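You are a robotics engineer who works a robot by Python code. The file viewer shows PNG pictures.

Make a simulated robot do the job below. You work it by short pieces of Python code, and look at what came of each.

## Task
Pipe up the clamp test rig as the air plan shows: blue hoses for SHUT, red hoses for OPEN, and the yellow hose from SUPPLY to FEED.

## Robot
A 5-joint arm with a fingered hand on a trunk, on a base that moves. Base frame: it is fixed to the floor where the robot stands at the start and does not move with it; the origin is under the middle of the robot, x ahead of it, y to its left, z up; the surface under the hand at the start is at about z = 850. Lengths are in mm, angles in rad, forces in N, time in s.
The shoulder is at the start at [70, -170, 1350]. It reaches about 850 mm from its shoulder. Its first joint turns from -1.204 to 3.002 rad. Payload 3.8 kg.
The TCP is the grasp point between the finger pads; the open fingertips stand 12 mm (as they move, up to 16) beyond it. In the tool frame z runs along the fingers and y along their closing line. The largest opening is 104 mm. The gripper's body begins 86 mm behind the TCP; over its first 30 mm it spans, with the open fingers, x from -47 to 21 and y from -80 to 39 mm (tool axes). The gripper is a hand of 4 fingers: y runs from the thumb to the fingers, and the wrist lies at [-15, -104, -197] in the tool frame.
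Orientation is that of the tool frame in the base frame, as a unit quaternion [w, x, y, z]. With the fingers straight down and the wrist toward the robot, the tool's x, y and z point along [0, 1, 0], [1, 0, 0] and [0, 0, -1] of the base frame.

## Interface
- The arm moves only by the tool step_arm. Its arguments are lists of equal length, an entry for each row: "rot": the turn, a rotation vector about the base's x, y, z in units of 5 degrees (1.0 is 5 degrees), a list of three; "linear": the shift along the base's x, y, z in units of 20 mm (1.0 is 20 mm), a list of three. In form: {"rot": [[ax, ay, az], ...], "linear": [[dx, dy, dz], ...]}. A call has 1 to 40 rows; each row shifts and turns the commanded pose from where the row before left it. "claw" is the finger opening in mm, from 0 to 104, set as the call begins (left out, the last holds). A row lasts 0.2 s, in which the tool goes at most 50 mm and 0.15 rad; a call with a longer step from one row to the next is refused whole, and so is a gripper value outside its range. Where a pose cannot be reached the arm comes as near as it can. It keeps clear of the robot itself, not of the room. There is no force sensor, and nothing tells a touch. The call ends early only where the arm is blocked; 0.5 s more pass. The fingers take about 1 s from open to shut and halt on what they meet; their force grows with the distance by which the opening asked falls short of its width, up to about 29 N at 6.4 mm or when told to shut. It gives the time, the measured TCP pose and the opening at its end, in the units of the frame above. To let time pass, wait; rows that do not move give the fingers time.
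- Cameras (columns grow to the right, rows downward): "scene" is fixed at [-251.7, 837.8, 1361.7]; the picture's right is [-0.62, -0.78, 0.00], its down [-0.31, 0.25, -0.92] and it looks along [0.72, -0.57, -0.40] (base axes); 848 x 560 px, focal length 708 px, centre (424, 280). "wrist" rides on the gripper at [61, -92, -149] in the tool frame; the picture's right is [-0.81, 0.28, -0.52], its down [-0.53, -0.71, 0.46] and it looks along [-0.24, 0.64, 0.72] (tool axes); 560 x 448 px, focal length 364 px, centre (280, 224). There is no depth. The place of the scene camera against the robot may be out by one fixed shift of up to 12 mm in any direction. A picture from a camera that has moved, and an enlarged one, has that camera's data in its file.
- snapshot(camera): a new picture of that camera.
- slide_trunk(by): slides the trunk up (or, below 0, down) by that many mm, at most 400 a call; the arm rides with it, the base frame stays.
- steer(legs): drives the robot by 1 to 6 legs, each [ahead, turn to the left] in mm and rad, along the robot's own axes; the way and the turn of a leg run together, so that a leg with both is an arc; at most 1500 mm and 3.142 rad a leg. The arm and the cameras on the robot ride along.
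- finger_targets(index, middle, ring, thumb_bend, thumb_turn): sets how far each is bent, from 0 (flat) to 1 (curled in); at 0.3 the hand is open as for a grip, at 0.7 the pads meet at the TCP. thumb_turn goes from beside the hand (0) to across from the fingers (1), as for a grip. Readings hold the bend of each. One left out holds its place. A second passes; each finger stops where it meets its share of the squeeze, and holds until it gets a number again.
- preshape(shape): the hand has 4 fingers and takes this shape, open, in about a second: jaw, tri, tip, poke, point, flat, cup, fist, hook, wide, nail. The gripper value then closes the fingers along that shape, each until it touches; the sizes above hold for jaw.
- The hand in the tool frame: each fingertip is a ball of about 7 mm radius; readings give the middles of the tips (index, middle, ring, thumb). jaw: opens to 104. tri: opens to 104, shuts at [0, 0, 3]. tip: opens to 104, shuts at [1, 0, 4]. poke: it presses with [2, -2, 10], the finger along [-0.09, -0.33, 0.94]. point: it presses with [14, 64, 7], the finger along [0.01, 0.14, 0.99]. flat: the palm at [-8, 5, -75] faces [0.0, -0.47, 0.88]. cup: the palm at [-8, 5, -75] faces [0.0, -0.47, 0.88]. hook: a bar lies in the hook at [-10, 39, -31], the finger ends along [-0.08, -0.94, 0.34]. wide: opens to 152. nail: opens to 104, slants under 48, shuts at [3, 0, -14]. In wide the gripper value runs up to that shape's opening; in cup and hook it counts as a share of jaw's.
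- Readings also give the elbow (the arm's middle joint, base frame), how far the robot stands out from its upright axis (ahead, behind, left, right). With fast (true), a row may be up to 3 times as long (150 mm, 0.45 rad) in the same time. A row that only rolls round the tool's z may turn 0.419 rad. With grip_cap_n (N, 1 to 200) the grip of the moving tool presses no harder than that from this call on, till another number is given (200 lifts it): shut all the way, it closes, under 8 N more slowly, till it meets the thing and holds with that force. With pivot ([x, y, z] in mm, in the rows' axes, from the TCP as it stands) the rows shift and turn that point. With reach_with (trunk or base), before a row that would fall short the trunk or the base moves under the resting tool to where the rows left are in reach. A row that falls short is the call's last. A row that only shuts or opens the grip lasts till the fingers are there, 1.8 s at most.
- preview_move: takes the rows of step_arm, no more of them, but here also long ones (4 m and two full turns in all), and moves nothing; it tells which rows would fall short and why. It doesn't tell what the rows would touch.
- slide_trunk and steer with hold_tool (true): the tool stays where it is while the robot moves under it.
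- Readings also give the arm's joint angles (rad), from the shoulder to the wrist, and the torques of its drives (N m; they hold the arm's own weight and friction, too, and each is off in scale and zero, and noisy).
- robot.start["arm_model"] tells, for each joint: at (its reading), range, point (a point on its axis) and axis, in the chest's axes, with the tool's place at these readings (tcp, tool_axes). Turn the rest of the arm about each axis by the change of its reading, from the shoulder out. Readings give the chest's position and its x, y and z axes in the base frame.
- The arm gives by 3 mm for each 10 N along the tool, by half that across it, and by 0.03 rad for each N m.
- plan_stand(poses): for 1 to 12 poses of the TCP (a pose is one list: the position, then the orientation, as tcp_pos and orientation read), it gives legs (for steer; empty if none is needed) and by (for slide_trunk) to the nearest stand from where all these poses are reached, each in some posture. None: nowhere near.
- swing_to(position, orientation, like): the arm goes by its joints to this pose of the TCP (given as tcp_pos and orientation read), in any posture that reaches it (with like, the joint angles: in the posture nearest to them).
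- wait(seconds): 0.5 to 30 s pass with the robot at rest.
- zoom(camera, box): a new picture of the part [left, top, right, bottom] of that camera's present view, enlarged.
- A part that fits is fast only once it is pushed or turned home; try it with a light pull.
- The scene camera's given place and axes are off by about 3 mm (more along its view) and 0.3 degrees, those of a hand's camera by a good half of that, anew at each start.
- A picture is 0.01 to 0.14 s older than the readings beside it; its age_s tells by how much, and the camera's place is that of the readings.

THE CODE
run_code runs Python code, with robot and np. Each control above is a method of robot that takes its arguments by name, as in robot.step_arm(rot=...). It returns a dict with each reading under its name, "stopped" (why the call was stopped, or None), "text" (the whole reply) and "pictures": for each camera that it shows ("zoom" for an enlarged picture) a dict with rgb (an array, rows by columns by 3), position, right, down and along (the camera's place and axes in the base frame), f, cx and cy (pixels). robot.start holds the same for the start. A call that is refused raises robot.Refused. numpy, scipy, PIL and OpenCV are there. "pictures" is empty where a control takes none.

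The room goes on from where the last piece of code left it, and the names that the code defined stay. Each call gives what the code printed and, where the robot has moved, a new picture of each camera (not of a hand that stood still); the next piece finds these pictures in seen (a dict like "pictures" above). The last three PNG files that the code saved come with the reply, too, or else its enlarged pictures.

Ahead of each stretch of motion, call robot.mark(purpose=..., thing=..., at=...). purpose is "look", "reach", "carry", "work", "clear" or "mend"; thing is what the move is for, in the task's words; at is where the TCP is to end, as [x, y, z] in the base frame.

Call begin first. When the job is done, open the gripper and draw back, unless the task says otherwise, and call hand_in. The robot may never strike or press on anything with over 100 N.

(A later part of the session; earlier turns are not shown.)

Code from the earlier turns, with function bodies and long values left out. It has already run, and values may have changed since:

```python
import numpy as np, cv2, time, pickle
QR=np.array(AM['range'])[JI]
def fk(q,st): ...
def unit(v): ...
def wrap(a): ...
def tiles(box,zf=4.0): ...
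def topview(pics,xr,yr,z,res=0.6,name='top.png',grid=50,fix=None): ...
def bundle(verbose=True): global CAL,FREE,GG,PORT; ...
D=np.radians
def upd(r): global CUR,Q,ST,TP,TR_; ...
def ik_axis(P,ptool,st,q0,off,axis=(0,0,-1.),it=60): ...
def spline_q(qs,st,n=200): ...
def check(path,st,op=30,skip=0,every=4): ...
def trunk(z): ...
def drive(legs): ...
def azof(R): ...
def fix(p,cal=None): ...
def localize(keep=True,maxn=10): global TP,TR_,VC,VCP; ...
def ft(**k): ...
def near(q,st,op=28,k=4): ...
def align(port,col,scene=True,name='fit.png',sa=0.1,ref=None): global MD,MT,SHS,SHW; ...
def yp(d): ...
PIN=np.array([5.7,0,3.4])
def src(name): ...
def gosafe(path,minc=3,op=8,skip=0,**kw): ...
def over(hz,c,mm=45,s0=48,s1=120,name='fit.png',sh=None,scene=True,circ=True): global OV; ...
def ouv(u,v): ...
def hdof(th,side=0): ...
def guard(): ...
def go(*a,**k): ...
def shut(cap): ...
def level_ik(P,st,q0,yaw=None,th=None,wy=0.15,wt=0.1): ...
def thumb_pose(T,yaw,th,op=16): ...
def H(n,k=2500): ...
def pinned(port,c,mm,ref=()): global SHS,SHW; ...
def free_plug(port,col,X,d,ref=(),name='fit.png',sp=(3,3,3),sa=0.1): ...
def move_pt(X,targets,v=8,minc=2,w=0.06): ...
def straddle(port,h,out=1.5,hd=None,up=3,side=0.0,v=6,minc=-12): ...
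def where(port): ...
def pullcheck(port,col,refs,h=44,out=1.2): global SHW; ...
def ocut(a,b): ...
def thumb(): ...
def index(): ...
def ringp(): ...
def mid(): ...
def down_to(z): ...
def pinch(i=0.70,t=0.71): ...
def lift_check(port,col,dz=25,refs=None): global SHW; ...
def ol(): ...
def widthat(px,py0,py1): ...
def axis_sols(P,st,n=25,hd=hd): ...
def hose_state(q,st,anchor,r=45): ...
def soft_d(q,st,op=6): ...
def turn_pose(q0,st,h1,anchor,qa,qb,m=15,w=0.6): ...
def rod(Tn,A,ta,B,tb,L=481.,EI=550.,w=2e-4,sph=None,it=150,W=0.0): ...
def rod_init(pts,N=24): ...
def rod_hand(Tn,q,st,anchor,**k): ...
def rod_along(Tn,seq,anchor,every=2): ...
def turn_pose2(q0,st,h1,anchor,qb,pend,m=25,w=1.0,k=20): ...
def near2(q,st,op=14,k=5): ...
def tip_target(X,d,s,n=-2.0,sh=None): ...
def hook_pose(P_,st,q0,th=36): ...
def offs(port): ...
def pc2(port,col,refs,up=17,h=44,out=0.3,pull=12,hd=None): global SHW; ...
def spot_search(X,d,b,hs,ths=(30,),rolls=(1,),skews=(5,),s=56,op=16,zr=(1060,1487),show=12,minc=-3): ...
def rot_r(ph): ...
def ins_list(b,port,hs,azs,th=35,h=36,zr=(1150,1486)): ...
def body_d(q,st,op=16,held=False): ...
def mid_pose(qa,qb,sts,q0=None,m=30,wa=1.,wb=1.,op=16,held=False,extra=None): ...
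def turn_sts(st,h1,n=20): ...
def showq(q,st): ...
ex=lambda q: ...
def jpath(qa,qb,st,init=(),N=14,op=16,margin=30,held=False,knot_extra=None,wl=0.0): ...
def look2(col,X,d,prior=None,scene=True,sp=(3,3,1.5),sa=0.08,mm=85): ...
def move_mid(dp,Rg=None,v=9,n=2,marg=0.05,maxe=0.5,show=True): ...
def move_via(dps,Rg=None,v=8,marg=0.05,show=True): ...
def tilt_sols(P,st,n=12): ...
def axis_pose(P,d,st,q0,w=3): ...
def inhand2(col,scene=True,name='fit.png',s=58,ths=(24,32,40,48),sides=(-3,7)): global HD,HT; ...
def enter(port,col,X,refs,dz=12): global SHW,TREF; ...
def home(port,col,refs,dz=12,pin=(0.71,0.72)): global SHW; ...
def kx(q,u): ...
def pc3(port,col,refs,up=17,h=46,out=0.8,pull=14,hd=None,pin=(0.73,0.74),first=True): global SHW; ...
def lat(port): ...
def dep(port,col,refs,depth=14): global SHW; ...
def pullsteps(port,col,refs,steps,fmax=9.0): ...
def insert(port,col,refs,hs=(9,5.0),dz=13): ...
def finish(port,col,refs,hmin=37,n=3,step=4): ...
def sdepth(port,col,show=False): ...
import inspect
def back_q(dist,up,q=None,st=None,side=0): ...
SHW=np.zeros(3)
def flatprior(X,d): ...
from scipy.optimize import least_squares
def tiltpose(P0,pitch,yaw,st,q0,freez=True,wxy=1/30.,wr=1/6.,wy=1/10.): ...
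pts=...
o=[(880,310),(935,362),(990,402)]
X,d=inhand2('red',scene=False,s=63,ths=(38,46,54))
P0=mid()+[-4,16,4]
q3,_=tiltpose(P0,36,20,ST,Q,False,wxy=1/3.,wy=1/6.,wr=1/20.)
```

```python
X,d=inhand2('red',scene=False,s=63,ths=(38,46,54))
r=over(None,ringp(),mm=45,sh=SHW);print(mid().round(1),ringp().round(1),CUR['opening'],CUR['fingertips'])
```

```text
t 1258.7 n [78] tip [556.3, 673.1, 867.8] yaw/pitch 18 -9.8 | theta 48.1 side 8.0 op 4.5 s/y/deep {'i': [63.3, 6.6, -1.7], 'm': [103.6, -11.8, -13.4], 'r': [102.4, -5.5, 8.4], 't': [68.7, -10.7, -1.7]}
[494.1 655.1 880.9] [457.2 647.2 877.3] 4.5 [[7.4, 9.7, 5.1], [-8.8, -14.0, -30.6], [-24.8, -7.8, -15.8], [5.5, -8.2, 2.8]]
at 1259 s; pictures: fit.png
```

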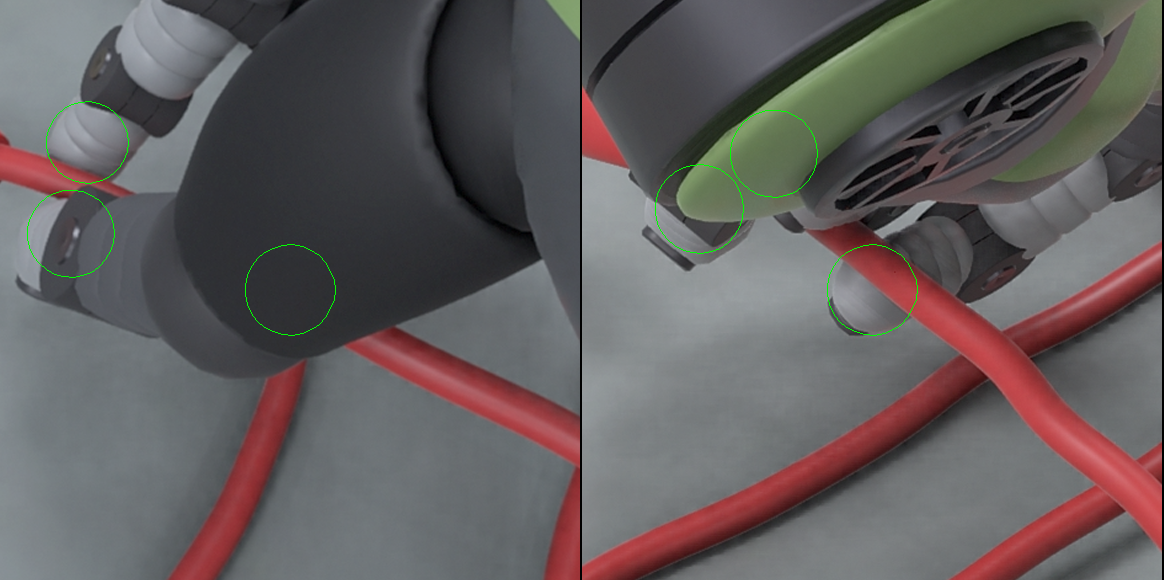

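```python
def handpose(P0,pitch,yaw,roll,st,q0,wp=1/8.,wr=1/4.,wy=1/12.,wt=1/6.,marg=0.06):
    def res(q):
        t,R,_,_=fk(q,st);p=t+R@PIN;xx=R[:,0]
        pit=np.degrees(np.arcsin(xx[2]));yw=np.arctan2(R[0,1],-R[1,1]);rl=np.degrees(np.arcsin(R[2,1]))
        return np.r_[(p-P0)*wp,(pit-pitch)*wt,wrap(yw-D(yaw))*57.3*wy,(rl-roll)*wr]
    q=least_squares(res,np.clip(q0,QR[:,0]+marg+0.01,QR[:,1]-marg-0.01),bounds=(QR[:,0]+marg,QR[:,1]-marg)).x;t,R,_,_=fk(q,st)
    print(q.round(2),(t+R@PIN).round(),'x',yp(R[:,0]),'z',yp(R[:,2]),'roll',np.degrees(np.arcsin(R[2,1])).round());return q
qa=handpose(np.array([488,660,915.]),30,20,-10,ST,Q)
qb=handpose(np.array([450,640,985.]),8,15,-14,ST,qa)
path=spline_q([Q,qa,qb],ST);c=check(path,ST,6);print(max(fk(q,ST)[1][2,1] for q in path[::10]))
```

```text
[-0.31  0.86  1.97 -1.95  2.94] [486. 665. 910.] x (31, 40) z (36, -50) roll -2.0
[-0.59  1.08  2.32 -1.95  2.94] [441. 653. 964.] x (57, 40) z (48, -49) roll 4.0
path: min clear (20.4, 'rtip', 'table') at 0.0 self 182 z 883.0 963.0 len 102.0
0.062047098611085684
at 1259 s; pictures: none, as the robot has not moved
```

```python
qa=handpose(np.array([492,690,892.]),36,20,-6,ST,Q,wp=1/5.,wy=1/4.)
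go(spline_q([Q,(Q+qa)/2,qa],ST),v=16,w=0.15,quiet=True)
r=over(None,ringp(),mm=45,sh=SHW,name='a.png') if 'name' in inspect.signature(over).parameters else None
trunk(ST[3]+70)
r=over(None,ringp(),mm=60,sh=SHW);print(mid().round(1),CUR['opening'])
```

```text
[-0.14  0.76  1.8  -1.95  2.94] [493. 691. 890.] x (19, 39) z (33, -51) roll -7.0
t 1261.3 stopped None tcp [486.6, 687.5, 958.5] op 4.5 st [-63.3, 374.2, 1.537, 1375.0] q [-0.14, 0.76, 1.8, -1.95, 2.93] model-meas [0.1, -0.1, -0.6] 0.08
[493.8 689.9 959.3] 4.5
at 1263 s; pictures: scene, wrist, a.png, fit.png
```

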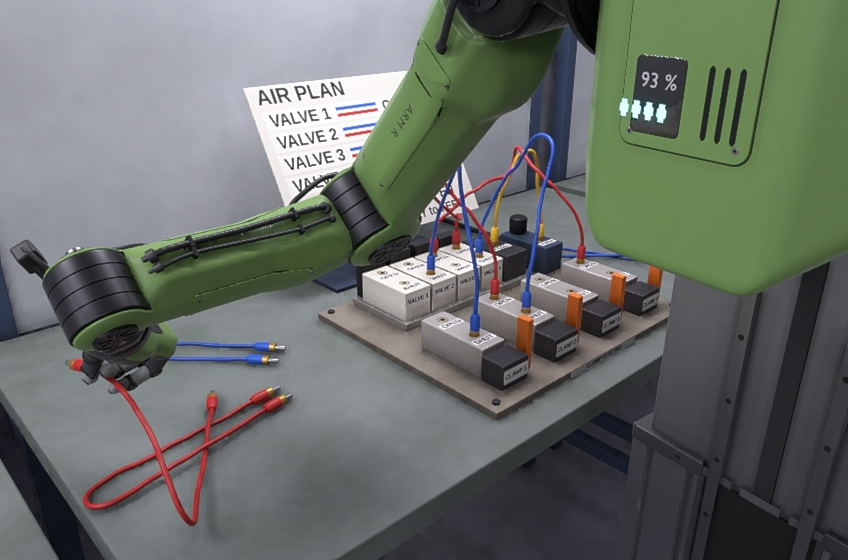

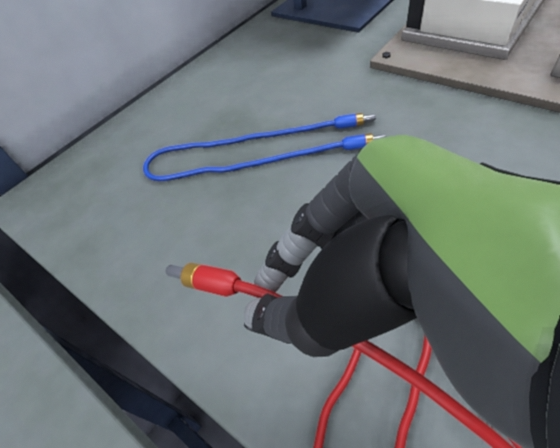

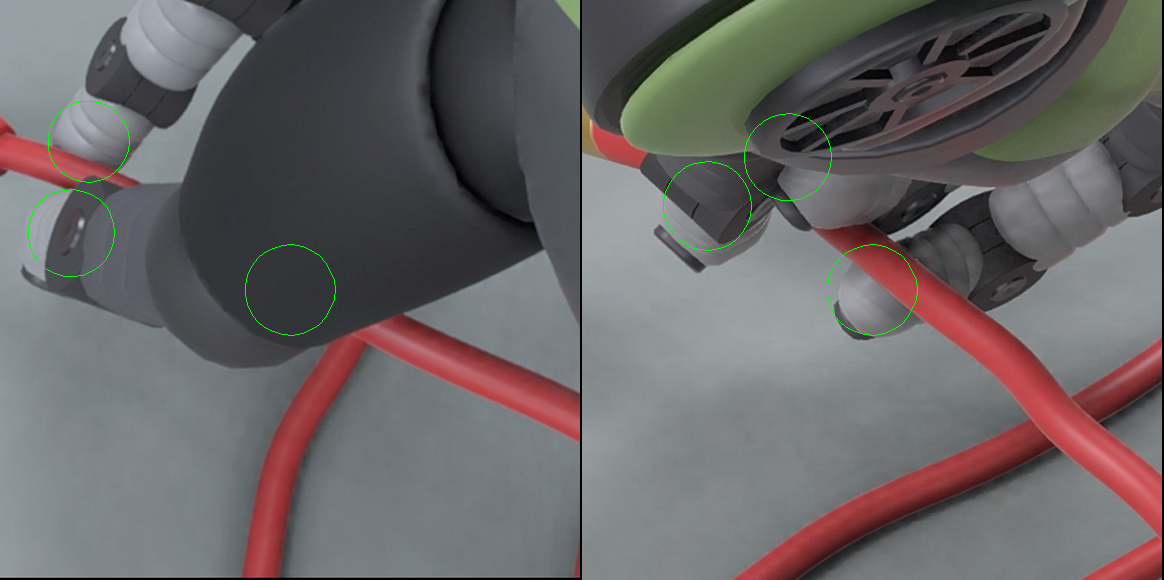

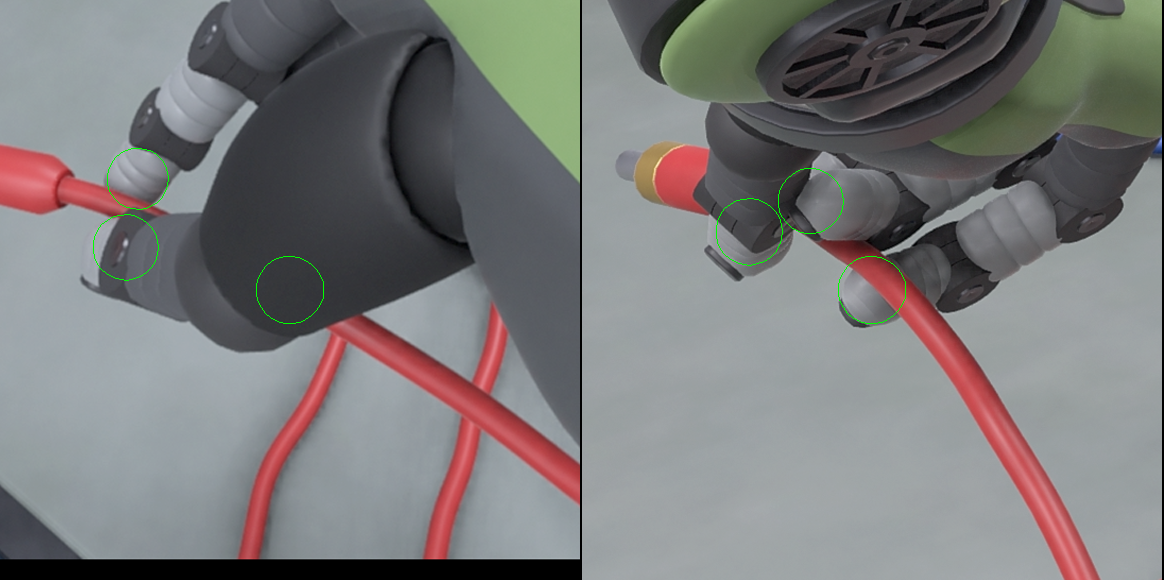

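```python
trunk(1480)
X,d=inhand2('red',scene=True,s=63,ths=(38,46,54))
for th in (36,42,48):
    print(th);ins_list(np.r_[ST[:2],1.06],'V2O',[1.0,1.06,1.12,1.2],[-100,-90,-80],th=th,h=48)
```

```text
t 1268.7 stopped None tcp [487.0, 687.0, 1063.0] op 4.5 st [-63.9, 375.2, 1.537, 1479.3] q [-0.14, 0.76, 1.8, -1.95, 2.93] model-meas [-0.4, 1.0, 0.2] 0.06
t 1268.7 n [59, 12] tip [554.2, 709.4, 1057.4] yaw/pitch 19 -8.8 | theta 46.8 side 6.9 op 4.5 s/y/deep {'i': [61.0, 8.5, 3.4], 'm': [100.7, -10.7, -9.0], 'r': [100.1, -4.3, 12.7], 't': [66.1, -8.9, 3.4]}
36
1.0 -100 1425 [-0.3, 1.0, 1.4, -1.6, 0.9] [('tip_', 'plugV2S', 30)] {}
1.0 -90 1424 [-0.5, 1.0, 1.5, -1.5, 0.9] [('itip', 'sol2', 30)] {}
1.0 -80 1418 [-0.6, 1.1, 1.6, -1.4, 1.0] [('itip', 'sol2', 30)] {'d': [(1, 'fa')]}
1.06 -100 1457 [-0.3, 0.9, 1.3, -1.5, 0.9] [('tip_', 'plugV2S', 30)] {}
1.06 -90 1450 [-0.5, 1.0, 1.4, -1.4, 1.0] [('itip', 'sol2', 30)] {}
1.06 -80 1437 [-0.7, 1.1, 1.5, -1.3, 1.1] [('itip', 'sol2', 30)] {}
1.12 -100 1484 [-0.4, 0.9, 1.1, -1.4, 1.0] [('tip_', 'plugV2S', 30)] {}
1.12 -90 1472 [-0.5, 1.0, 1.3, -1.4, 1.1] [('itip', 'sol2', 30)] {}
1.12 -80 1453 [-0.8, 1.1, 1.5, -1.3, 1.2] [('itip', 'sol2', 30)] {}
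1.2 -80 1473 [-0.8, 1.0, 1.4, -1.2, 1.2] [('itip', 'sol2', 30)] {}
42
1.0 -100 1466 [-0.3, 0.9, 1.3, -1.4, 0.9] [('itip', 'sol2', 30)] {}
1.0 -90 1461 [-0.4, 1.0, 1.4, -1.3, 1.0] [('itip', 'sol2', 30)] {}
1.0 -80 1449 [-0.6, 1.1, 1.5, -1.2, 1.1] [('itip', 'sol2', 30)] {'d': [(0, 'fa')]}
1.06 -90 1483 [-0.5, 1.0, 1.3, -1.3, 1.0] [('itip', 'sol2', 30)] {}
1.06 -80 1465 [-0.7, 1.1, 1.5, -1.2, 1.1] [('itip', 'sol2', 30)] {}
1.12 -80 1480 [-0.7, 1.0, 1.4, -1.1, 1.2] [('itip', 'sol2', 30)] {}
48
1.0 -80 1480 [-0.6, 1.0, 1.4, -1.1, 1.1] [('itip', 'sol2', 30)] {'r': [(1, 'palm2'), (3, 'flange')], 'd': [(2, 'fa')]}
at 1269 s; pictures: scene, wrist, fit.png
```

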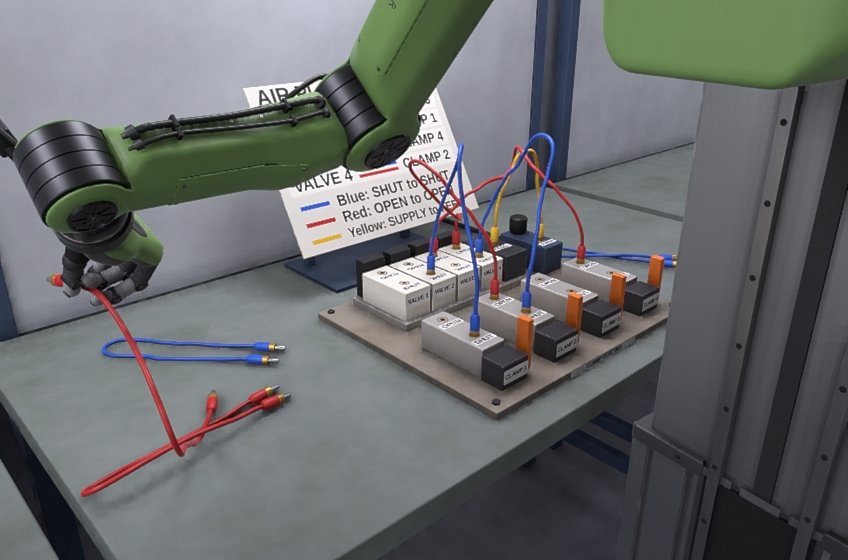

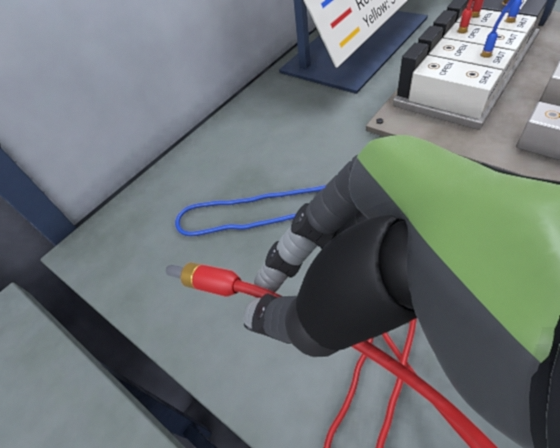

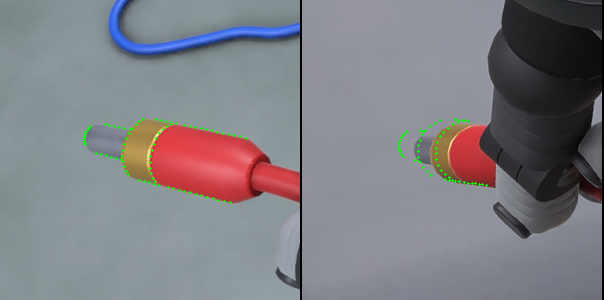

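```python
print(src('axis_pose')[1] if src('axis_pose') else '')
HD=hdof(38,0);HT=TR_.T@(X-TP)
H2=1.1;st2=np.r_[ST[:2],H2,ST[3]]
for P0 in [(570,370,1090),(560,370,1130),(580,380,1060)]:
    qT=axis_pose(np.array(P0,float),np.array([0,0,-1.]),st2,np.array([-0.5,1.0,1.5,-1.4,1.0]))
    qT=qT[0] if isinstance(qT,tuple) else qT
    print(qT.round(2),showq(qT,st2),showq(qT,ST),near(qT,st2,6,2))
```

```text
[-0.66  1.25  2.03 -1.49  0.94] ([570, 370, 1090], 'plug', (162, -87), 'z', (-55, -40)) ([513, 639, 1090], 'plug', (-173, -87), 'z', (-30, -40)) [('fa', 'arch', 148.4), ('rtip', 'arch', 150.0)]
[-0.35  1.07  2.03 -1.89  0.76] ([560, 370, 1130], 'plug', (-38, -90), 'z', (-73, -38)) ([504, 634, 1130], 'plug', (-13, -90), 'z', (-48, -38)) [('fa', 'arch', 131.8), ('fa', 'arch', 134.4)]
[-0.51  1.09  1.91 -1.41  0.75] ([580, 380, 1060], 'plug', (163, -83), 'z', (-59, -43)) ([518, 652, 1060], 'plug', (-172, -83), 'z', (-34, -43)) [('fa', 'arch', 124.2), ('fa', 'arch', 125.6)]
at 1269 s; pictures: none, as the robot has not moved
```

```python
qT=axis_pose(np.array([570,370,1100.]),np.array([0,0,-1.]),st2,np.array([-0.5,1.15,2.0,-1.6,0.9]));qT=qT[0] if isinstance(qT,tuple) else qT
def kx(q,u):
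    t,R,_,_=fk(q,ST);p=t+R@PIN
    return np.array([max(R[2,1]+0.05,0)*25,max(1050-p[2],0)/15,max(p[2]-1150,0)/15,max(p[1]-700,0)/15])
path=jpath(Q,qT,ST,op=6,held=True,knot_extra=kx);check(path,ST,6)
for q in list(path[::20])+[path[-1]]: print(q.round(2),showq(q,ST),fk(q,ST)[1][2,1].round(2))
```

```text
path: min clear (153.4, 'fa', 'arch') at 0.18 self 173 z 1050.0 1107.0 len 372.0
[-0.14  0.76  1.8  -1.95  2.93] ([493, 691, 1064], 'plug', (25, 1), 'z', (33, -51)) -0.11
[-0.34  0.82  1.98 -1.8   2.85] ([462, 683, 1057], 'plug', (42, -1), 'z', (49, -53)) -0.1
[-0.53  0.89  2.12 -1.65  2.76] ([427, 674, 1053], 'plug', (59, -5), 'z', (65, -56)) -0.08
[-0.7   1.    2.23 -1.49  2.65] ([391, 662, 1051], 'plug', (77, -10), 'z', (83, -62)) -0.06
[-0.86  1.14  2.3  -1.34  2.51] ([355, 649, 1050], 'plug', (96, -17), 'z', (103, -69)) -0.05
[-0.99  1.32  2.34 -1.22  2.3 ] ([327, 634, 1048], 'plug', (120, -28), 'z', (132, -80)) -0.04
[-1.08  1.52  2.35 -1.18  2.  ] ([331, 624, 1047], 'plug', (145, -44), 'z', (-59, -84)) -0.04
[-1.1   1.62  2.31 -1.23  1.73] ([369, 625, 1053], 'plug', (161, -59), 'z', (-30, -69)) -0.05
[-1.09  1.64  2.25 -1.3   1.54] ([417, 629, 1063], 'plug', (172, -72), 'z', (-23, -56)) -0.06
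[-1.05  1.63  2.17 -1.38  1.41] ([466, 634, 1080], 'plug', (-177, -82), 'z', (-21, -45)) -0.05
[-0.99  1.59  2.09 -1.44  1.32] ([513, 639, 1100], 'plug', (98, -90), 'z', (-22, -38)) 0.0
at 1269 s; pictures: none, as the robot has not moved
```

```python
PATH=path;k=int(len(path)*0.6)
go(PATH[:k+1],v=40,w=0.3,quiet=True);print(CUR['opening'],mid().round())
```

```text
Traceback (most recent call last):
  File "code721", line 2, in <module>
    go(PATH[:k+1],v=40,w=0.3,quiet=True);print(CUR['opening'],mid().round())
    ~~^^^^^^^^^^^^^^^^^^^^^^^^^^^^^^^^^^
  File "code398", line 18, in go
    def go(*a,**k): guard();return _go0(*a,**k)
                                   ~~~~^^^^^^^^
Refused: row 4 steps farther than a row can; nothing moved
at 1269 s; pictures: scene, wrist
```

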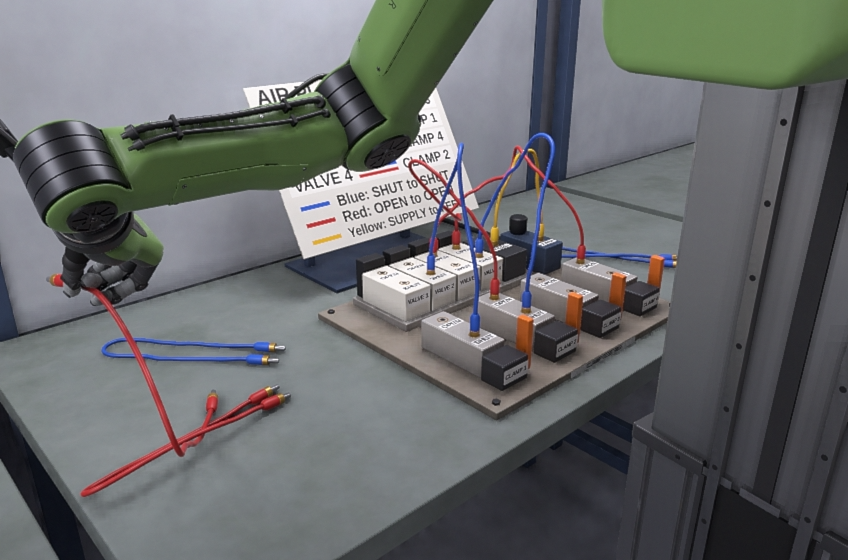

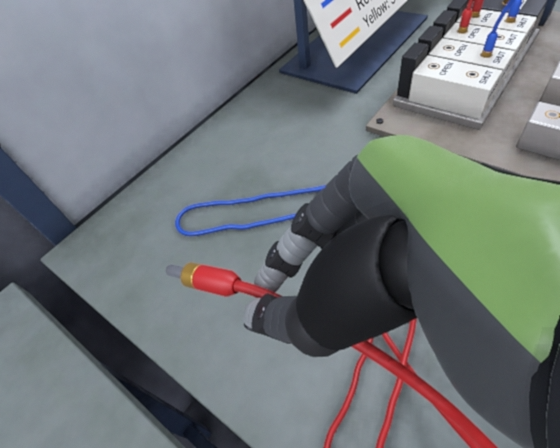

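```python
go(PATH[:k+1],v=14,w=0.09,quiet=True);print(CUR['opening'],mid().round(),CUR['t'])
```

```text
4.5 [ 331.  625. 1048.] 1274.5
at 1275 s; pictures: scene, wrist
```

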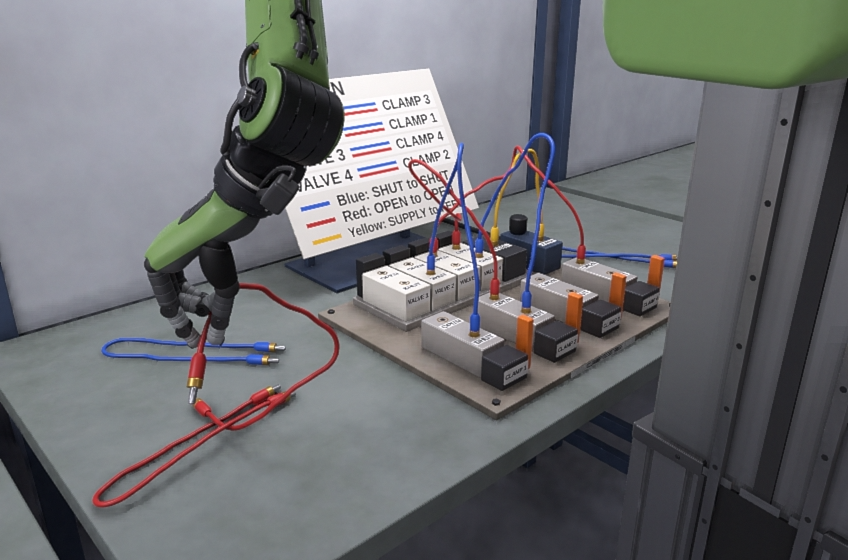

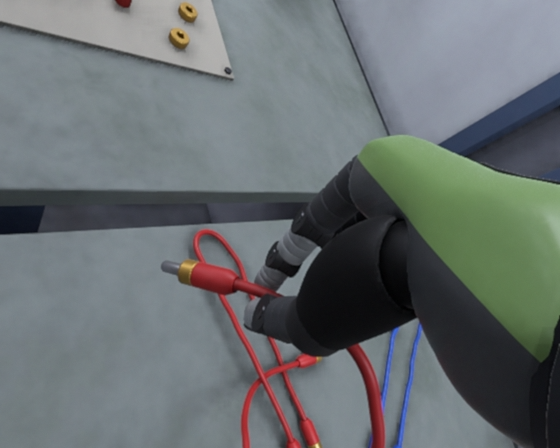

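```python
cs=min([near(Q,s,6,1)[0] for s in turn_sts(ST,H2,10)],key=lambda a:a[2]);print(cs)
c=check(PATH[k:],st2,6)
if cs[2]>25 and c[0]>20:
    drive([[0,H2-ST[2]]]);print(CUR['opening'],mid().round())
```

```text
('rtip', 'arch', 164.3)
path: min clear (150.5, 'ttip', 'arch') at 1.0 self 177 z 1051.0 1107.0 len 188.0
t 1276.5 stopped None tcp [402.3, 431.8, 1051.0] op 4.5 st [-62.9, 376.0, 1.103, 1478.5] q [-1.09, 1.54, 2.35, -1.18, 2.03] model-meas [0.4, -0.5, 0.4] 0.07
4.5 [ 400.  437. 1046.]
at 1277 s; pictures: scene, wrist
```

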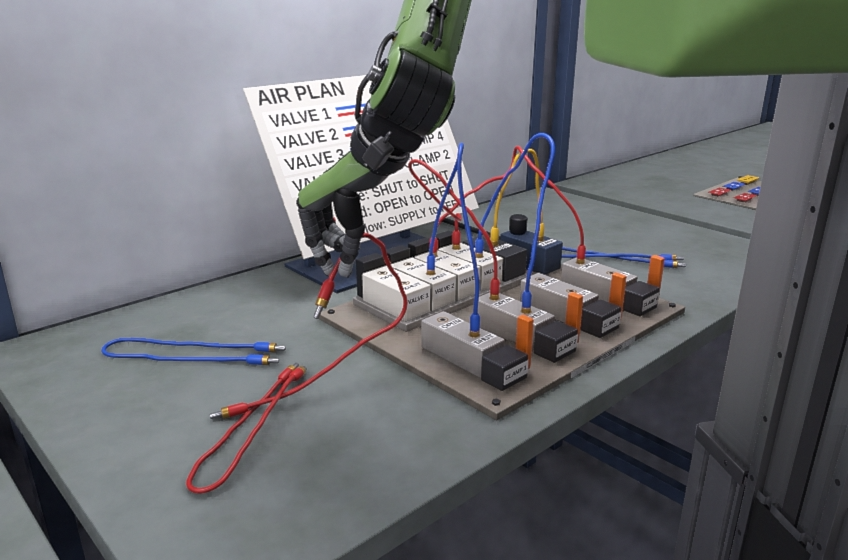

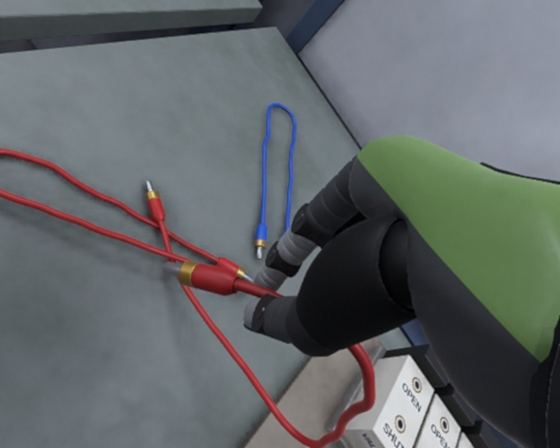

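```python
go(spline_q([Q]+list(PATH[k+16::16])+[PATH[-1]],ST),v=14,w=0.09,quiet=True)
ft(ring=0.765);RING=np.array(CUR['fingertips'][2])
X,d=inhand2('red',scene=True,s=63,ths=(32,40,48));print(mid().round())
```

```text
{'ring': 0.765} t 1283.9 fingers op 5.2 bend [0.65, 0.86, 0.76, 0.7, 0.99] [[7.4, 9.7, 5.1], [-8.8, -14.0, -30.6], [-26.4, -6.5, -10.5], [5.3, -9.7, 4.2]] 
t 1283.9 n [37, 60] tip [578.3, 391.8, 1042.8] yaw/pitch 44 -69.6 | theta 37.6 side 20.4 op 5.2 s/y/deep {'i': [53.3, 9.0, 9.1], 'm': [94.0, -0.5, -9.6], 'r': [93.0, 6.3, 17.3], 't': [62.1, -8.4, 9.1]}
[ 570.  372. 1097.]
at 1284 s; pictures: scene, wrist, fit.png
```

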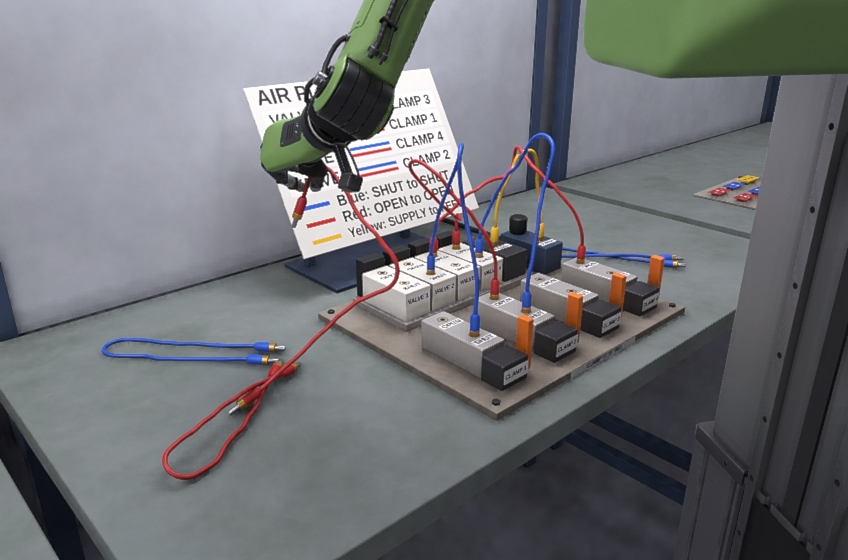

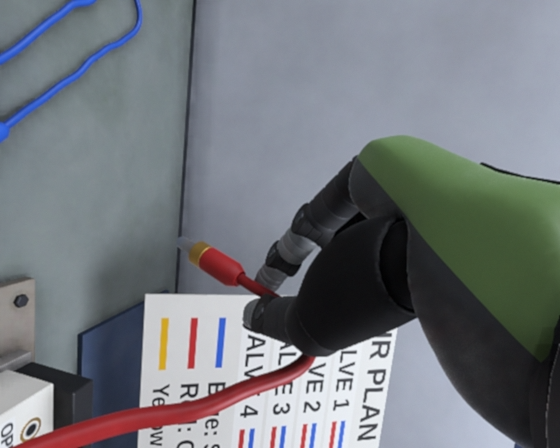

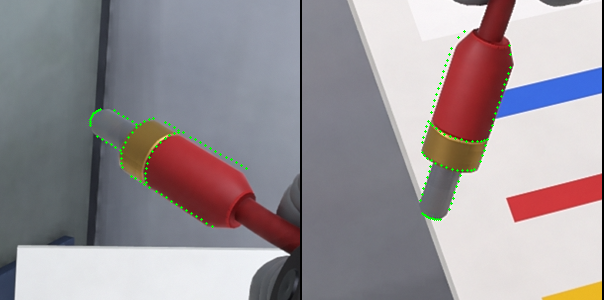

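```python
r=over(None,ringp(),mm=75,sh=SHW)
topview(tiles([120,320,400,500],4.0),(280,660),(330,720),855,0.5,'top.png',fix=fix)
```

```text
at 1284 s; pictures: fit.png, top.png
```

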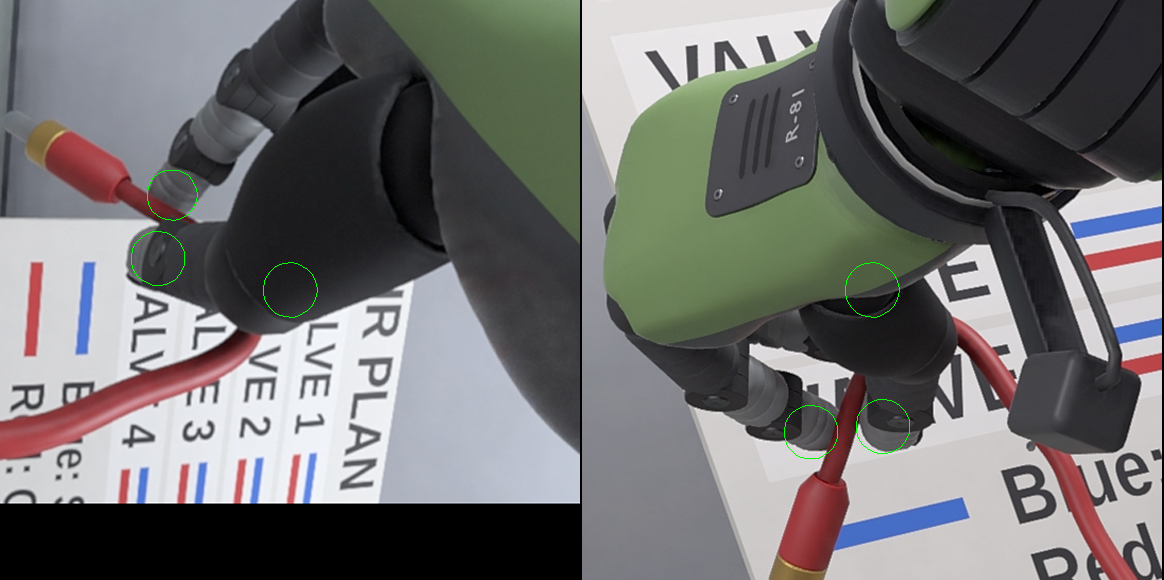

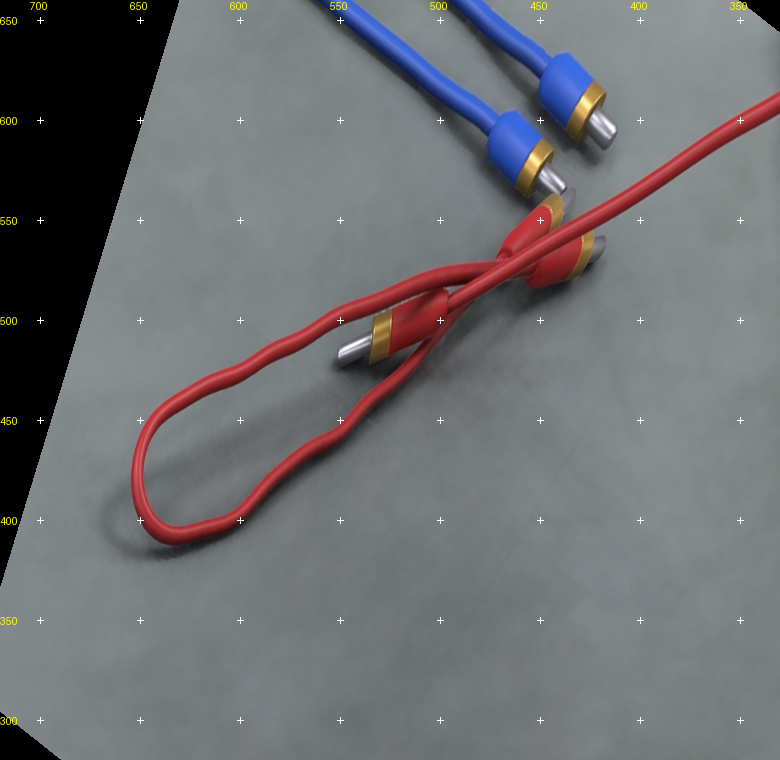

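```python
print(HT.round(1),HD.round(2))
def port_opts(port,MT_,MD_,h=6,heads=None,zs=None,q0=np.array([-0.7,1.1,1.5,-1.3,1.1]),b=None,op=6):
    b=ST if b is None else b;out=[]
    for hd in (heads if heads is not None else [b[2]]):
        for z in (zs if zs is not None else [b[3]]):
            st=np.r_[b[:2],hd,z];q,e,a=ik_axis(PORT[port]+[0,0,h],MD_,st,q0,MT_)
            if e<0.5 and a<0.5:
                st_=st.copy();st_[3]-=22
                print(round(hd,2),round(z),q.round(2).tolist(),'az',round(azof(fk(q,st)[1])),[(n[0],n[1],round(n[2])) for n in near(q,st_,op,3)]);out.append((st,q))
    return out
for hd_ in (HD,hdof(38,10),hdof(38,0)):
    print(hd_.round(2));port_opts('V2O',PIN+hd_*60,hd_,heads=[1.1,1.2],zs=[1400,1440,1480])
```

```text
[54.9 19.5 30.6] [0.74 0.35 0.57]
[0.74 0.35 0.57]
1.1 1480 [-1.06, 1.29, 1.53, -0.83, 0.98] az -64 [('wrist', 'arch', -3), ('flange', 'arch', -2), ('fa', 'arch', 8)]
[0.78 0.17 0.61]
1.1 1480 [-0.93, 1.19, 1.52, -1.01, 1.09] az -71 [('fa', 'arch', 3), ('flange', 'arch', 6), ('wrist', 'arch', 12)]
[0.79 0.   0.62]
1.1 1480 [-0.68, 1.05, 1.45, -1.27, 1.13] az -82 [('fa', 'arch', 11), ('tip_', 'plugV2S', 21), ('palm2', 'arch', 24)]
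1.2 1480 [-0.96, 1.13, 1.48, -1.15, 1.38] az -75 [('fa', 'arch', 10), ('flange', 'arch', 18), ('tip_', 'arch', 19)]
at 1284 s; pictures: none, as the robot has not moved
```

```python
hd_=hdof(38,10);q1,e,a=ik_axis(np.array([596,268,975.]),hd_,ST,np.array([-0.93,1.25,1.7,-1.1,1.1]),PIN+hd_*60);print(q1.round(2),e,a,showq(q1,ST))
path=spline_q([Q,(Q+q1)/2,q1],ST);gosafe(path,minc=10,op=6,v=12,w=0.07,quiet=True)
X,d=inhand2('red',scene=True,s=60,ths=(30,38,46),sides=(0,12,22));print(mid().round())
```

```text
[-1.05  1.54  1.84 -1.11  1.34] 63.11995912743926 6.494855854331632 ([605, 323, 1044], 'plug', (59, -74), 'z', (-52, -42))
path: min clear (107.6, 'rtip', 'arch') at 1.0 self 254 z 1050.0 1105.0 len 82.0
t 1286.0 n [35, 55] tip [610.2, 339.5, 985.1] yaw/pitch 61 -73.2 | theta 37.0 side 21.3 op 5.0 s/y/deep {'i': [56.6, 9.0, 4.2], 'm': [97.2, 0.1, -14.9], 'r': [96.4, 6.9, 12.0], 't': [65.7, -8.2, 4.2]}
[ 605.  321. 1043.]
at 1286 s; pictures: scene, wrist, fit.png
```

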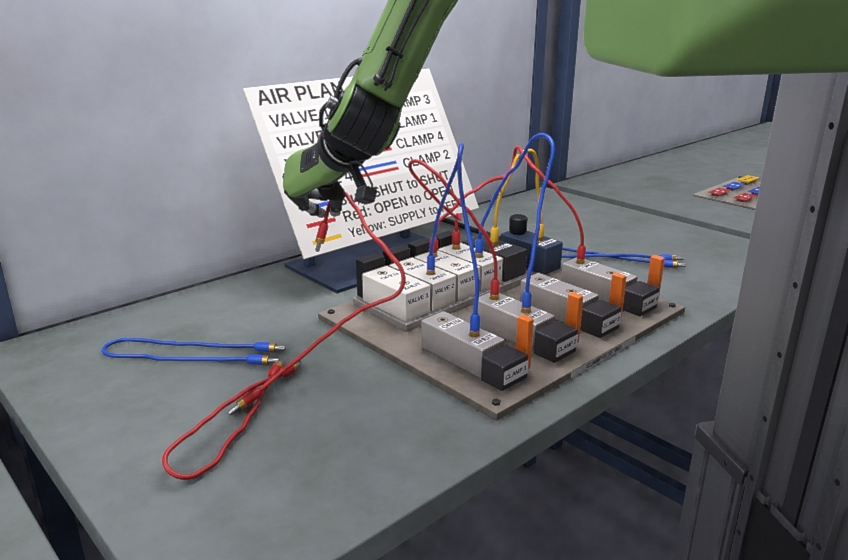

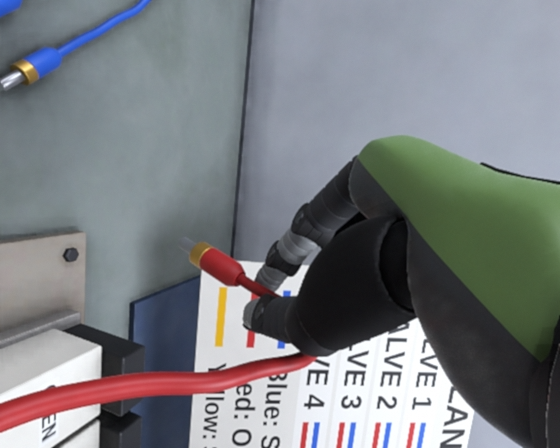

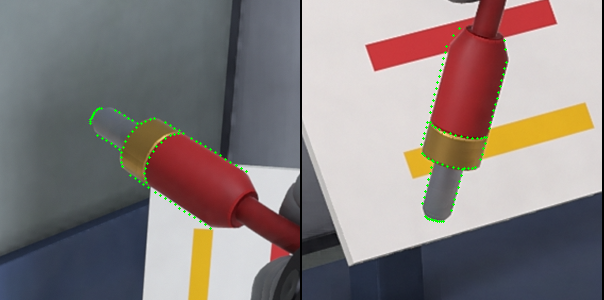

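```python
t,R,_,_=fk(Q,ST);MT=R.T@(X-t);MD=R.T@d
hd_=unit(MD*0.7+hdof(37,0)*0.3);mt_=PIN+hd_*61
q2,e,a=ik_axis(PORT['V2O']+[0,4,20],hd_,ST,np.array([-1.0,1.25,1.53,-0.9,1.0]),mt_);print(q2.round(2),e,a,showq(q2,ST),near(q2,ST,6,4))
if e<1 and a<1:
    path=jpath(Q,q2,ST,op=6,held=True,margin=22);c=check(path,ST,6);print([showq(q,ST)[0] for q in path[::40]])
    if c[0]>0:
        go(path,v=10,w=0.06,quiet=True)
        X,d=inhand2('red',scene=True,s=60,ths=(30,38,46),sides=(0,12,22));X,d=align('V2O','red',ref=['V1O','V1S'])
```

```text
[-1.12  1.64  1.69 -0.94  1.6 ] 182.59740063331304 18.97982368450862 ([646, 329, 1043], 'plug', (66, -66), 'z', (-50, -48)) [('itip', 'sign', 105.0), ('idip', 'sign', 111.1), ('wrist', 'arch', 112.6), ('rdip', 'sign', 113.9)]
at 1286 s; pictures: none, as the robot has not moved
```

```python
print(MD.round(2))
for hd_ in (MD,hdof(37,12),hdof(37,4)):
    print(hd_.round(2));port_opts('V2O',PIN+hd_*61,hd_,h=14,heads=[0.9,0.96,1.02,1.08],zs=[1455,1485])
```

```text
[0.74 0.36 0.56]
[0.74 0.36 0.56]
0.9 1455 [-0.87, 1.34, 1.67, -0.83, 0.63] az -56 [('wrist', 'arch', -23), ('wr1', 'arch', -8), ('flange', 'arch', -7)]
0.9 1485 [-0.64, 1.1, 1.57, -0.85, 0.35] az -59 [('wrist', 'arch', -16), ('flange', 'arch', -4), ('wr1', 'arch', -2)]
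0.96 1485 [-0.77, 1.17, 1.57, -0.85, 0.54] az -60 [('wrist', 'arch', -11), ('flange', 'arch', -3), ('wr1', 'arch', 1)]
1.02 1485 [-0.91, 1.24, 1.56, -0.85, 0.74] az -61 [('wrist', 'arch', -8), ('flange', 'arch', -2), ('wr1', 'arch', 4)]
1.08 1485 [-1.05, 1.3, 1.55, -0.84, 0.93] az -63 [('wrist', 'arch', -4), ('flange', 'arch', 0), ('wr1', 'arch', 6)]
[0.78 0.21 0.59]
0.9 1455 [-0.63, 1.15, 1.65, -1.08, 0.65] az -68 [('fa', 'arch', -4), ('flange', 'arch', 5), ('wrist', 'arch', 6)]
0.96 1455 [-0.87, 1.3, 1.66, -1.02, 0.92] az -65 [('wrist', 'arch', -2), ('fa', 'arch', 2), ('flange', 'arch', 2)]
0.96 1485 [-0.53, 1.03, 1.51, -1.15, 0.64] az -77 [('fa', 'arch', 1), ('flange', 'arch', 14), ('palm2', 'arch', 14)]
1.02 1485 [-0.75, 1.13, 1.54, -1.05, 0.83] az -71 [('fa', 'arch', 4), ('flange', 'arch', 8), ('palm2', 'arch', 11)]
1.08 1485 [-0.91, 1.2, 1.54, -1.0, 1.02] az -69 [('flange', 'arch', 6), ('fa', 'arch', 8), ('wrist', 'arch', 9)]
[0.8  0.07 0.6 ]
0.96 1455 [-0.5, 1.05, 1.56, -1.36, 0.83] az -83 [('fa', 'arch', 4), ('palm2', 'arch', 19), ('fa', 'arch', 22)]
1.02 1455 [-0.86, 1.24, 1.64, -1.18, 1.12] az -72 [('fa', 'arch', 1), ('palm2', 'arch', 12), ('flange', 'arch', 12)]
1.02 1485 [-0.42, 0.97, 1.38, -1.38, 0.86] az -92 [('fa', 'arch', 23), ('palm2', 'arch', 24), ('fa', 'arch', 24)]
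1.08 1455 [-1.11, 1.38, 1.65, -1.12, 1.41] az -68 [('wrist', 'arch', 7), ('fa', 'arch', 8), ('flange', 'arch', 9)]
1.08 1485 [-0.73, 1.09, 1.5, -1.21, 1.05] az -78 [('fa', 'arch', 9), ('palm2', 'arch', 16), ('flange', 'arch', 19)]
at 1286 s; pictures: none, as the robot has not moved
```

```python
trunk(1486)
t,R,_,_=fk(Q,ST);HT=MT.copy()
hd_=hdof(37,11)
q2,e,a=ik_axis(PORT['V2O']+[0,8,16],hd_,ST,np.array([-0.9,1.2,1.53,-1.0,1.0]),MT);print(q2.round(2),e,a,showq(q2,ST),near(q2,ST,6,4))
if e<1 and a<1:
    path=jpath(Q,q2,ST,op=6,held=True,margin=22);c=check(path,ST,6);tips=np.array([fk(q,ST)[0]+fk(q,ST)[1]@MT for q in path[::20]]);print(tips.round().tolist())
    if c[0]>0 and tips[:,2].min()>937:
        go(path,v=10,w=0.06,quiet=True)
        X,d=inhand2('red',scene=True,s=60,ths=(30,38,46),sides=(0,12,22));X,d=align('V2O','red',ref=['V1O','V1S'])
```

```text
t 1286.8 stopped None tcp [605.9, 321.4, 1058.9] op 5.0 st [-63.2, 374.8, 1.104, 1486.5] q [-1.03, 1.52, 1.84, -1.1, 1.31] model-meas [-0.3, 0.0, -0.6] 0.05
[-0.98  1.22  1.57 -1.03  1.12] 1.7551133720639043e-13 1.2074182697257333e-06 ([598, 172, 1001], 'plug', (28, -80), 'z', (-70, -36)) [('palm2', 'arch', 2.6), ('tip_', 'arch', 12.1), ('palm1', 'arch', 12.2), ('tmcp', 'arch', 12.6)]
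path: min clear (2.6, 'palm2', 'arch') at 1.0 self 241 z 1008.0 1058.0 len 158.0
[[610.0, 340.0, 993.0], [610.0, 324.0, 987.0], [610.0, 307.0, 981.0], [610.0, 291.0, 975.0], [609.0, 275.0, 970.0], [608.0, 258.0, 964.0], [607.0, 241.0, 960.0], [607.0, 224.0, 955.0], [607.0, 208.0, 951.0], [607.0, 194.0, 946.0]]
t 1290.8 n [56, 43] tip [606.5, 181.9, 941.8] yaw/pitch 29 -77.0 | theta 36.7 side 24.0 op 5.0 s/y/deep {'i': [55.5, 9.9, 5.9], 'm': [96.5, 2.8, -13.3], 'r': [95.4, 9.6, 13.6], 't': [65.4, -7.0, 5.9]}
t 1290.8 n [60, 58] tip [609.4, 178.1, 939.5] yaw/pitch 30 -78.6 | theta 36.5 side 22.3 op 5.0 s/y/deep {'i': [58.2, 8.0, 0.9], 'm': [98.9, -0.3, -18.4], 'r': [98.1, 6.6, 8.4], 't': [67.6, -9.1, 0.9]}
   cam shifts [[-0.5, -1.5, 0.3], [-0.1, -0.0, -0.1]] tip-port [4.01, 5.97, 15.11] tilt [9.7, 5.7]
at 1291 s; pictures: scene, wrist, fit.png
```

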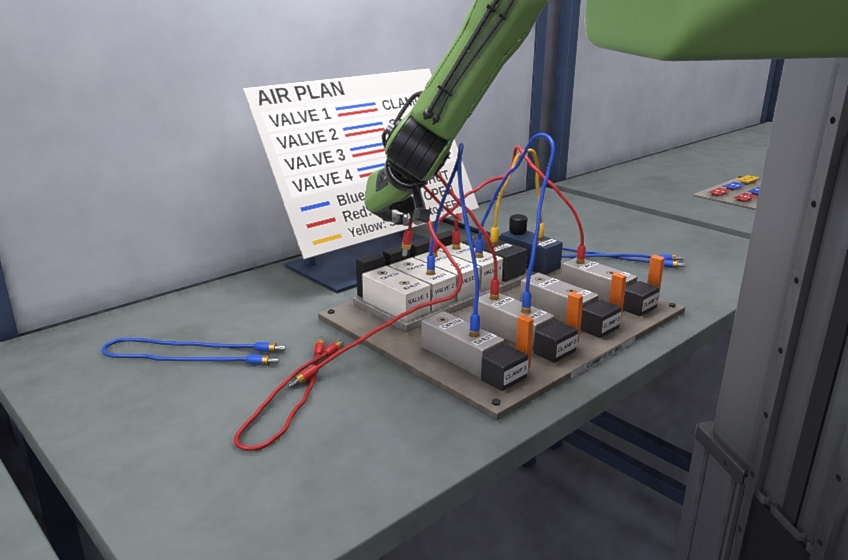

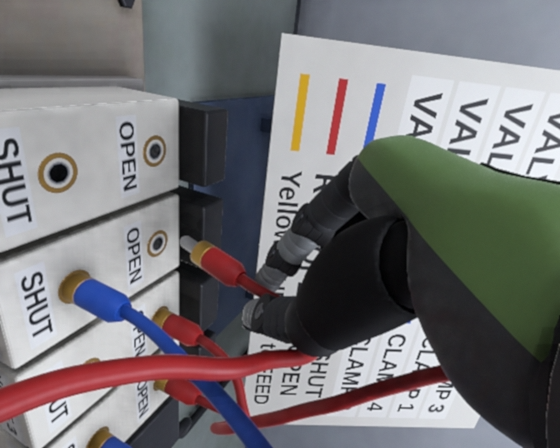

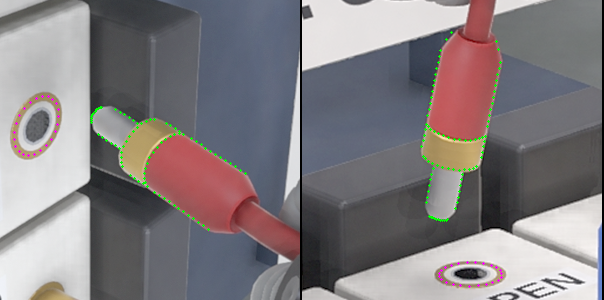

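```python
def partial(port,h,maxtilt=(0,2,4,6,8),dxy=(0,0)):
    """tip h over the port, as upright as the arm allows"""
    t,R,_,_=fk(Q,ST);dn=R.T@np.array([0,0,-1.]);an=np.degrees(np.arccos(np.clip(dn@MD,-1,1)))
    for m in maxtilt:
        hd=unit(MD+(dn-MD)*min(m/max(an,1e-3),1));q,e,a=ik_axis(PORT[port]+[dxy[0],dxy[1],h],hd,ST,Q,MT)
        if e<0.2 and a<0.3 and q[0]>-1.14: print('tilt left',m,q.round(2),'az',round(azof(fk(q,ST)[1])),near(q,ST,6,3));return q
    return None
q=partial('V2O',5.5)
if q is not None:
    qh=ik_axis(PORT['V2O']+[1.5,2,10.5],unit(MD+(fk(Q,ST)[1].T@np.array([0,0,-1.])-MD)*0.55),ST,Q,MT)[0]
    path=spline_q([Q,qh,q],ST);tips=np.array([fk(q_,ST)[0]+fk(q_,ST)[1]@MT for q_ in path[::25]])-PORT['V2O'];print(tips.round(1).tolist())
    if tips[:,2].min()>4:
        go(path,v=7,w=0.04,acc=4,v1=3,quiet=True);X,d=align('V2O','red',ref=['V1O','V1S'])
```

```text
tilt left 0 [-1.03  1.26  1.53 -0.84  0.89] az -63 [('wrist', 'arch', 0.5), ('palm2', 'arch', 4.2), ('wr1', 'arch', 5.6)]
[[4.0, 6.0, 15.1], [3.3, 4.3, 13.7], [2.5, 2.8, 12.4], [1.7, 2.0, 11.1], [1.2, 2.1, 9.6], [0.7, 2.1, 8.2], [0.3, 1.8, 7.1], [0.1, 1.0, 6.2]]
t 1293.7 n [50, 48] tip [606.6, 173.6, 929.6] yaw/pitch 108 -86.4 | theta 32.7 side 23.6 op 5.2 s/y/deep {'i': [57.5, 7.2, -2.4], 'm': [97.1, -0.8, -23.9], 'r': [97.7, 7.1, 2.7], 't': [67.3, -9.6, -2.4]}
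   cam shifts [[0.1, -1.7, 0.8], [-0.1, -0.0, -0.1]] tip-port [1.14, 1.4, 5.25] tilt [-1.1, 3.4]
at 1294 s; pictures: scene, wrist, fit.png
```

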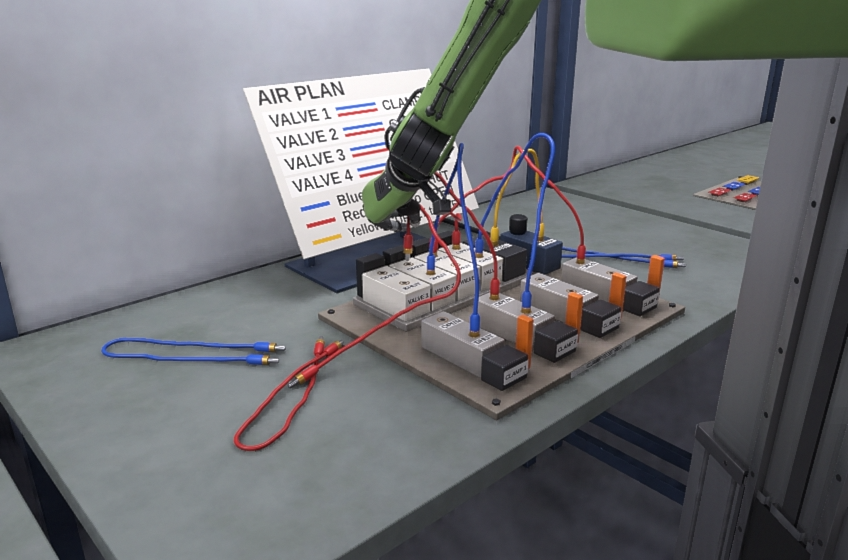

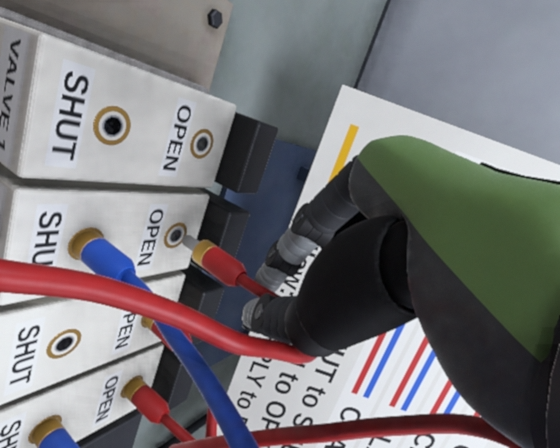

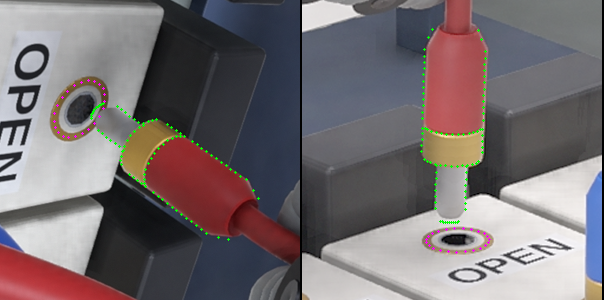

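```python
X,d=align('V2O','red',ref=['V1O','V1S'])
X,d=align('V2O','red',ref=['V1O','V1S'])
```

```text
t 1293.7 n [49, 53] tip [607.6, 172.9, 930.2] yaw/pitch 33 -87.5 | theta 36.7 side 24.7 op 5.2 s/y/deep {'i': [56.8, 7.9, 0.4], 'm': [97.9, 1.3, -18.8], 'r': [96.7, 8.1, 8.1], 't': [67.0, -8.8, 0.4]}
   cam shifts [[0.0, -1.7, 0.8], [-0.1, -0.0, -0.1]] tip-port [2.17, 0.75, 5.81] tilt [2.1, 1.4]
t 1293.7 n [47, 52] tip [607.6, 172.9, 930.2] yaw/pitch 33 -87.5 | theta 36.7 side 24.7 op 5.2 s/y/deep {'i': [56.9, 7.8, 0.4], 'm': [97.9, 1.2, -18.8], 'r': [96.7, 8.1, 8.1], 't': [67.0, -8.9, 0.4]}
   cam shifts [[0.1, -1.7, 0.8], [-0.1, -0.0, -0.1]] tip-port [2.19, 0.75, 5.79] tilt [2.1, 1.4]
at 1294 s; pictures: fit.png
```

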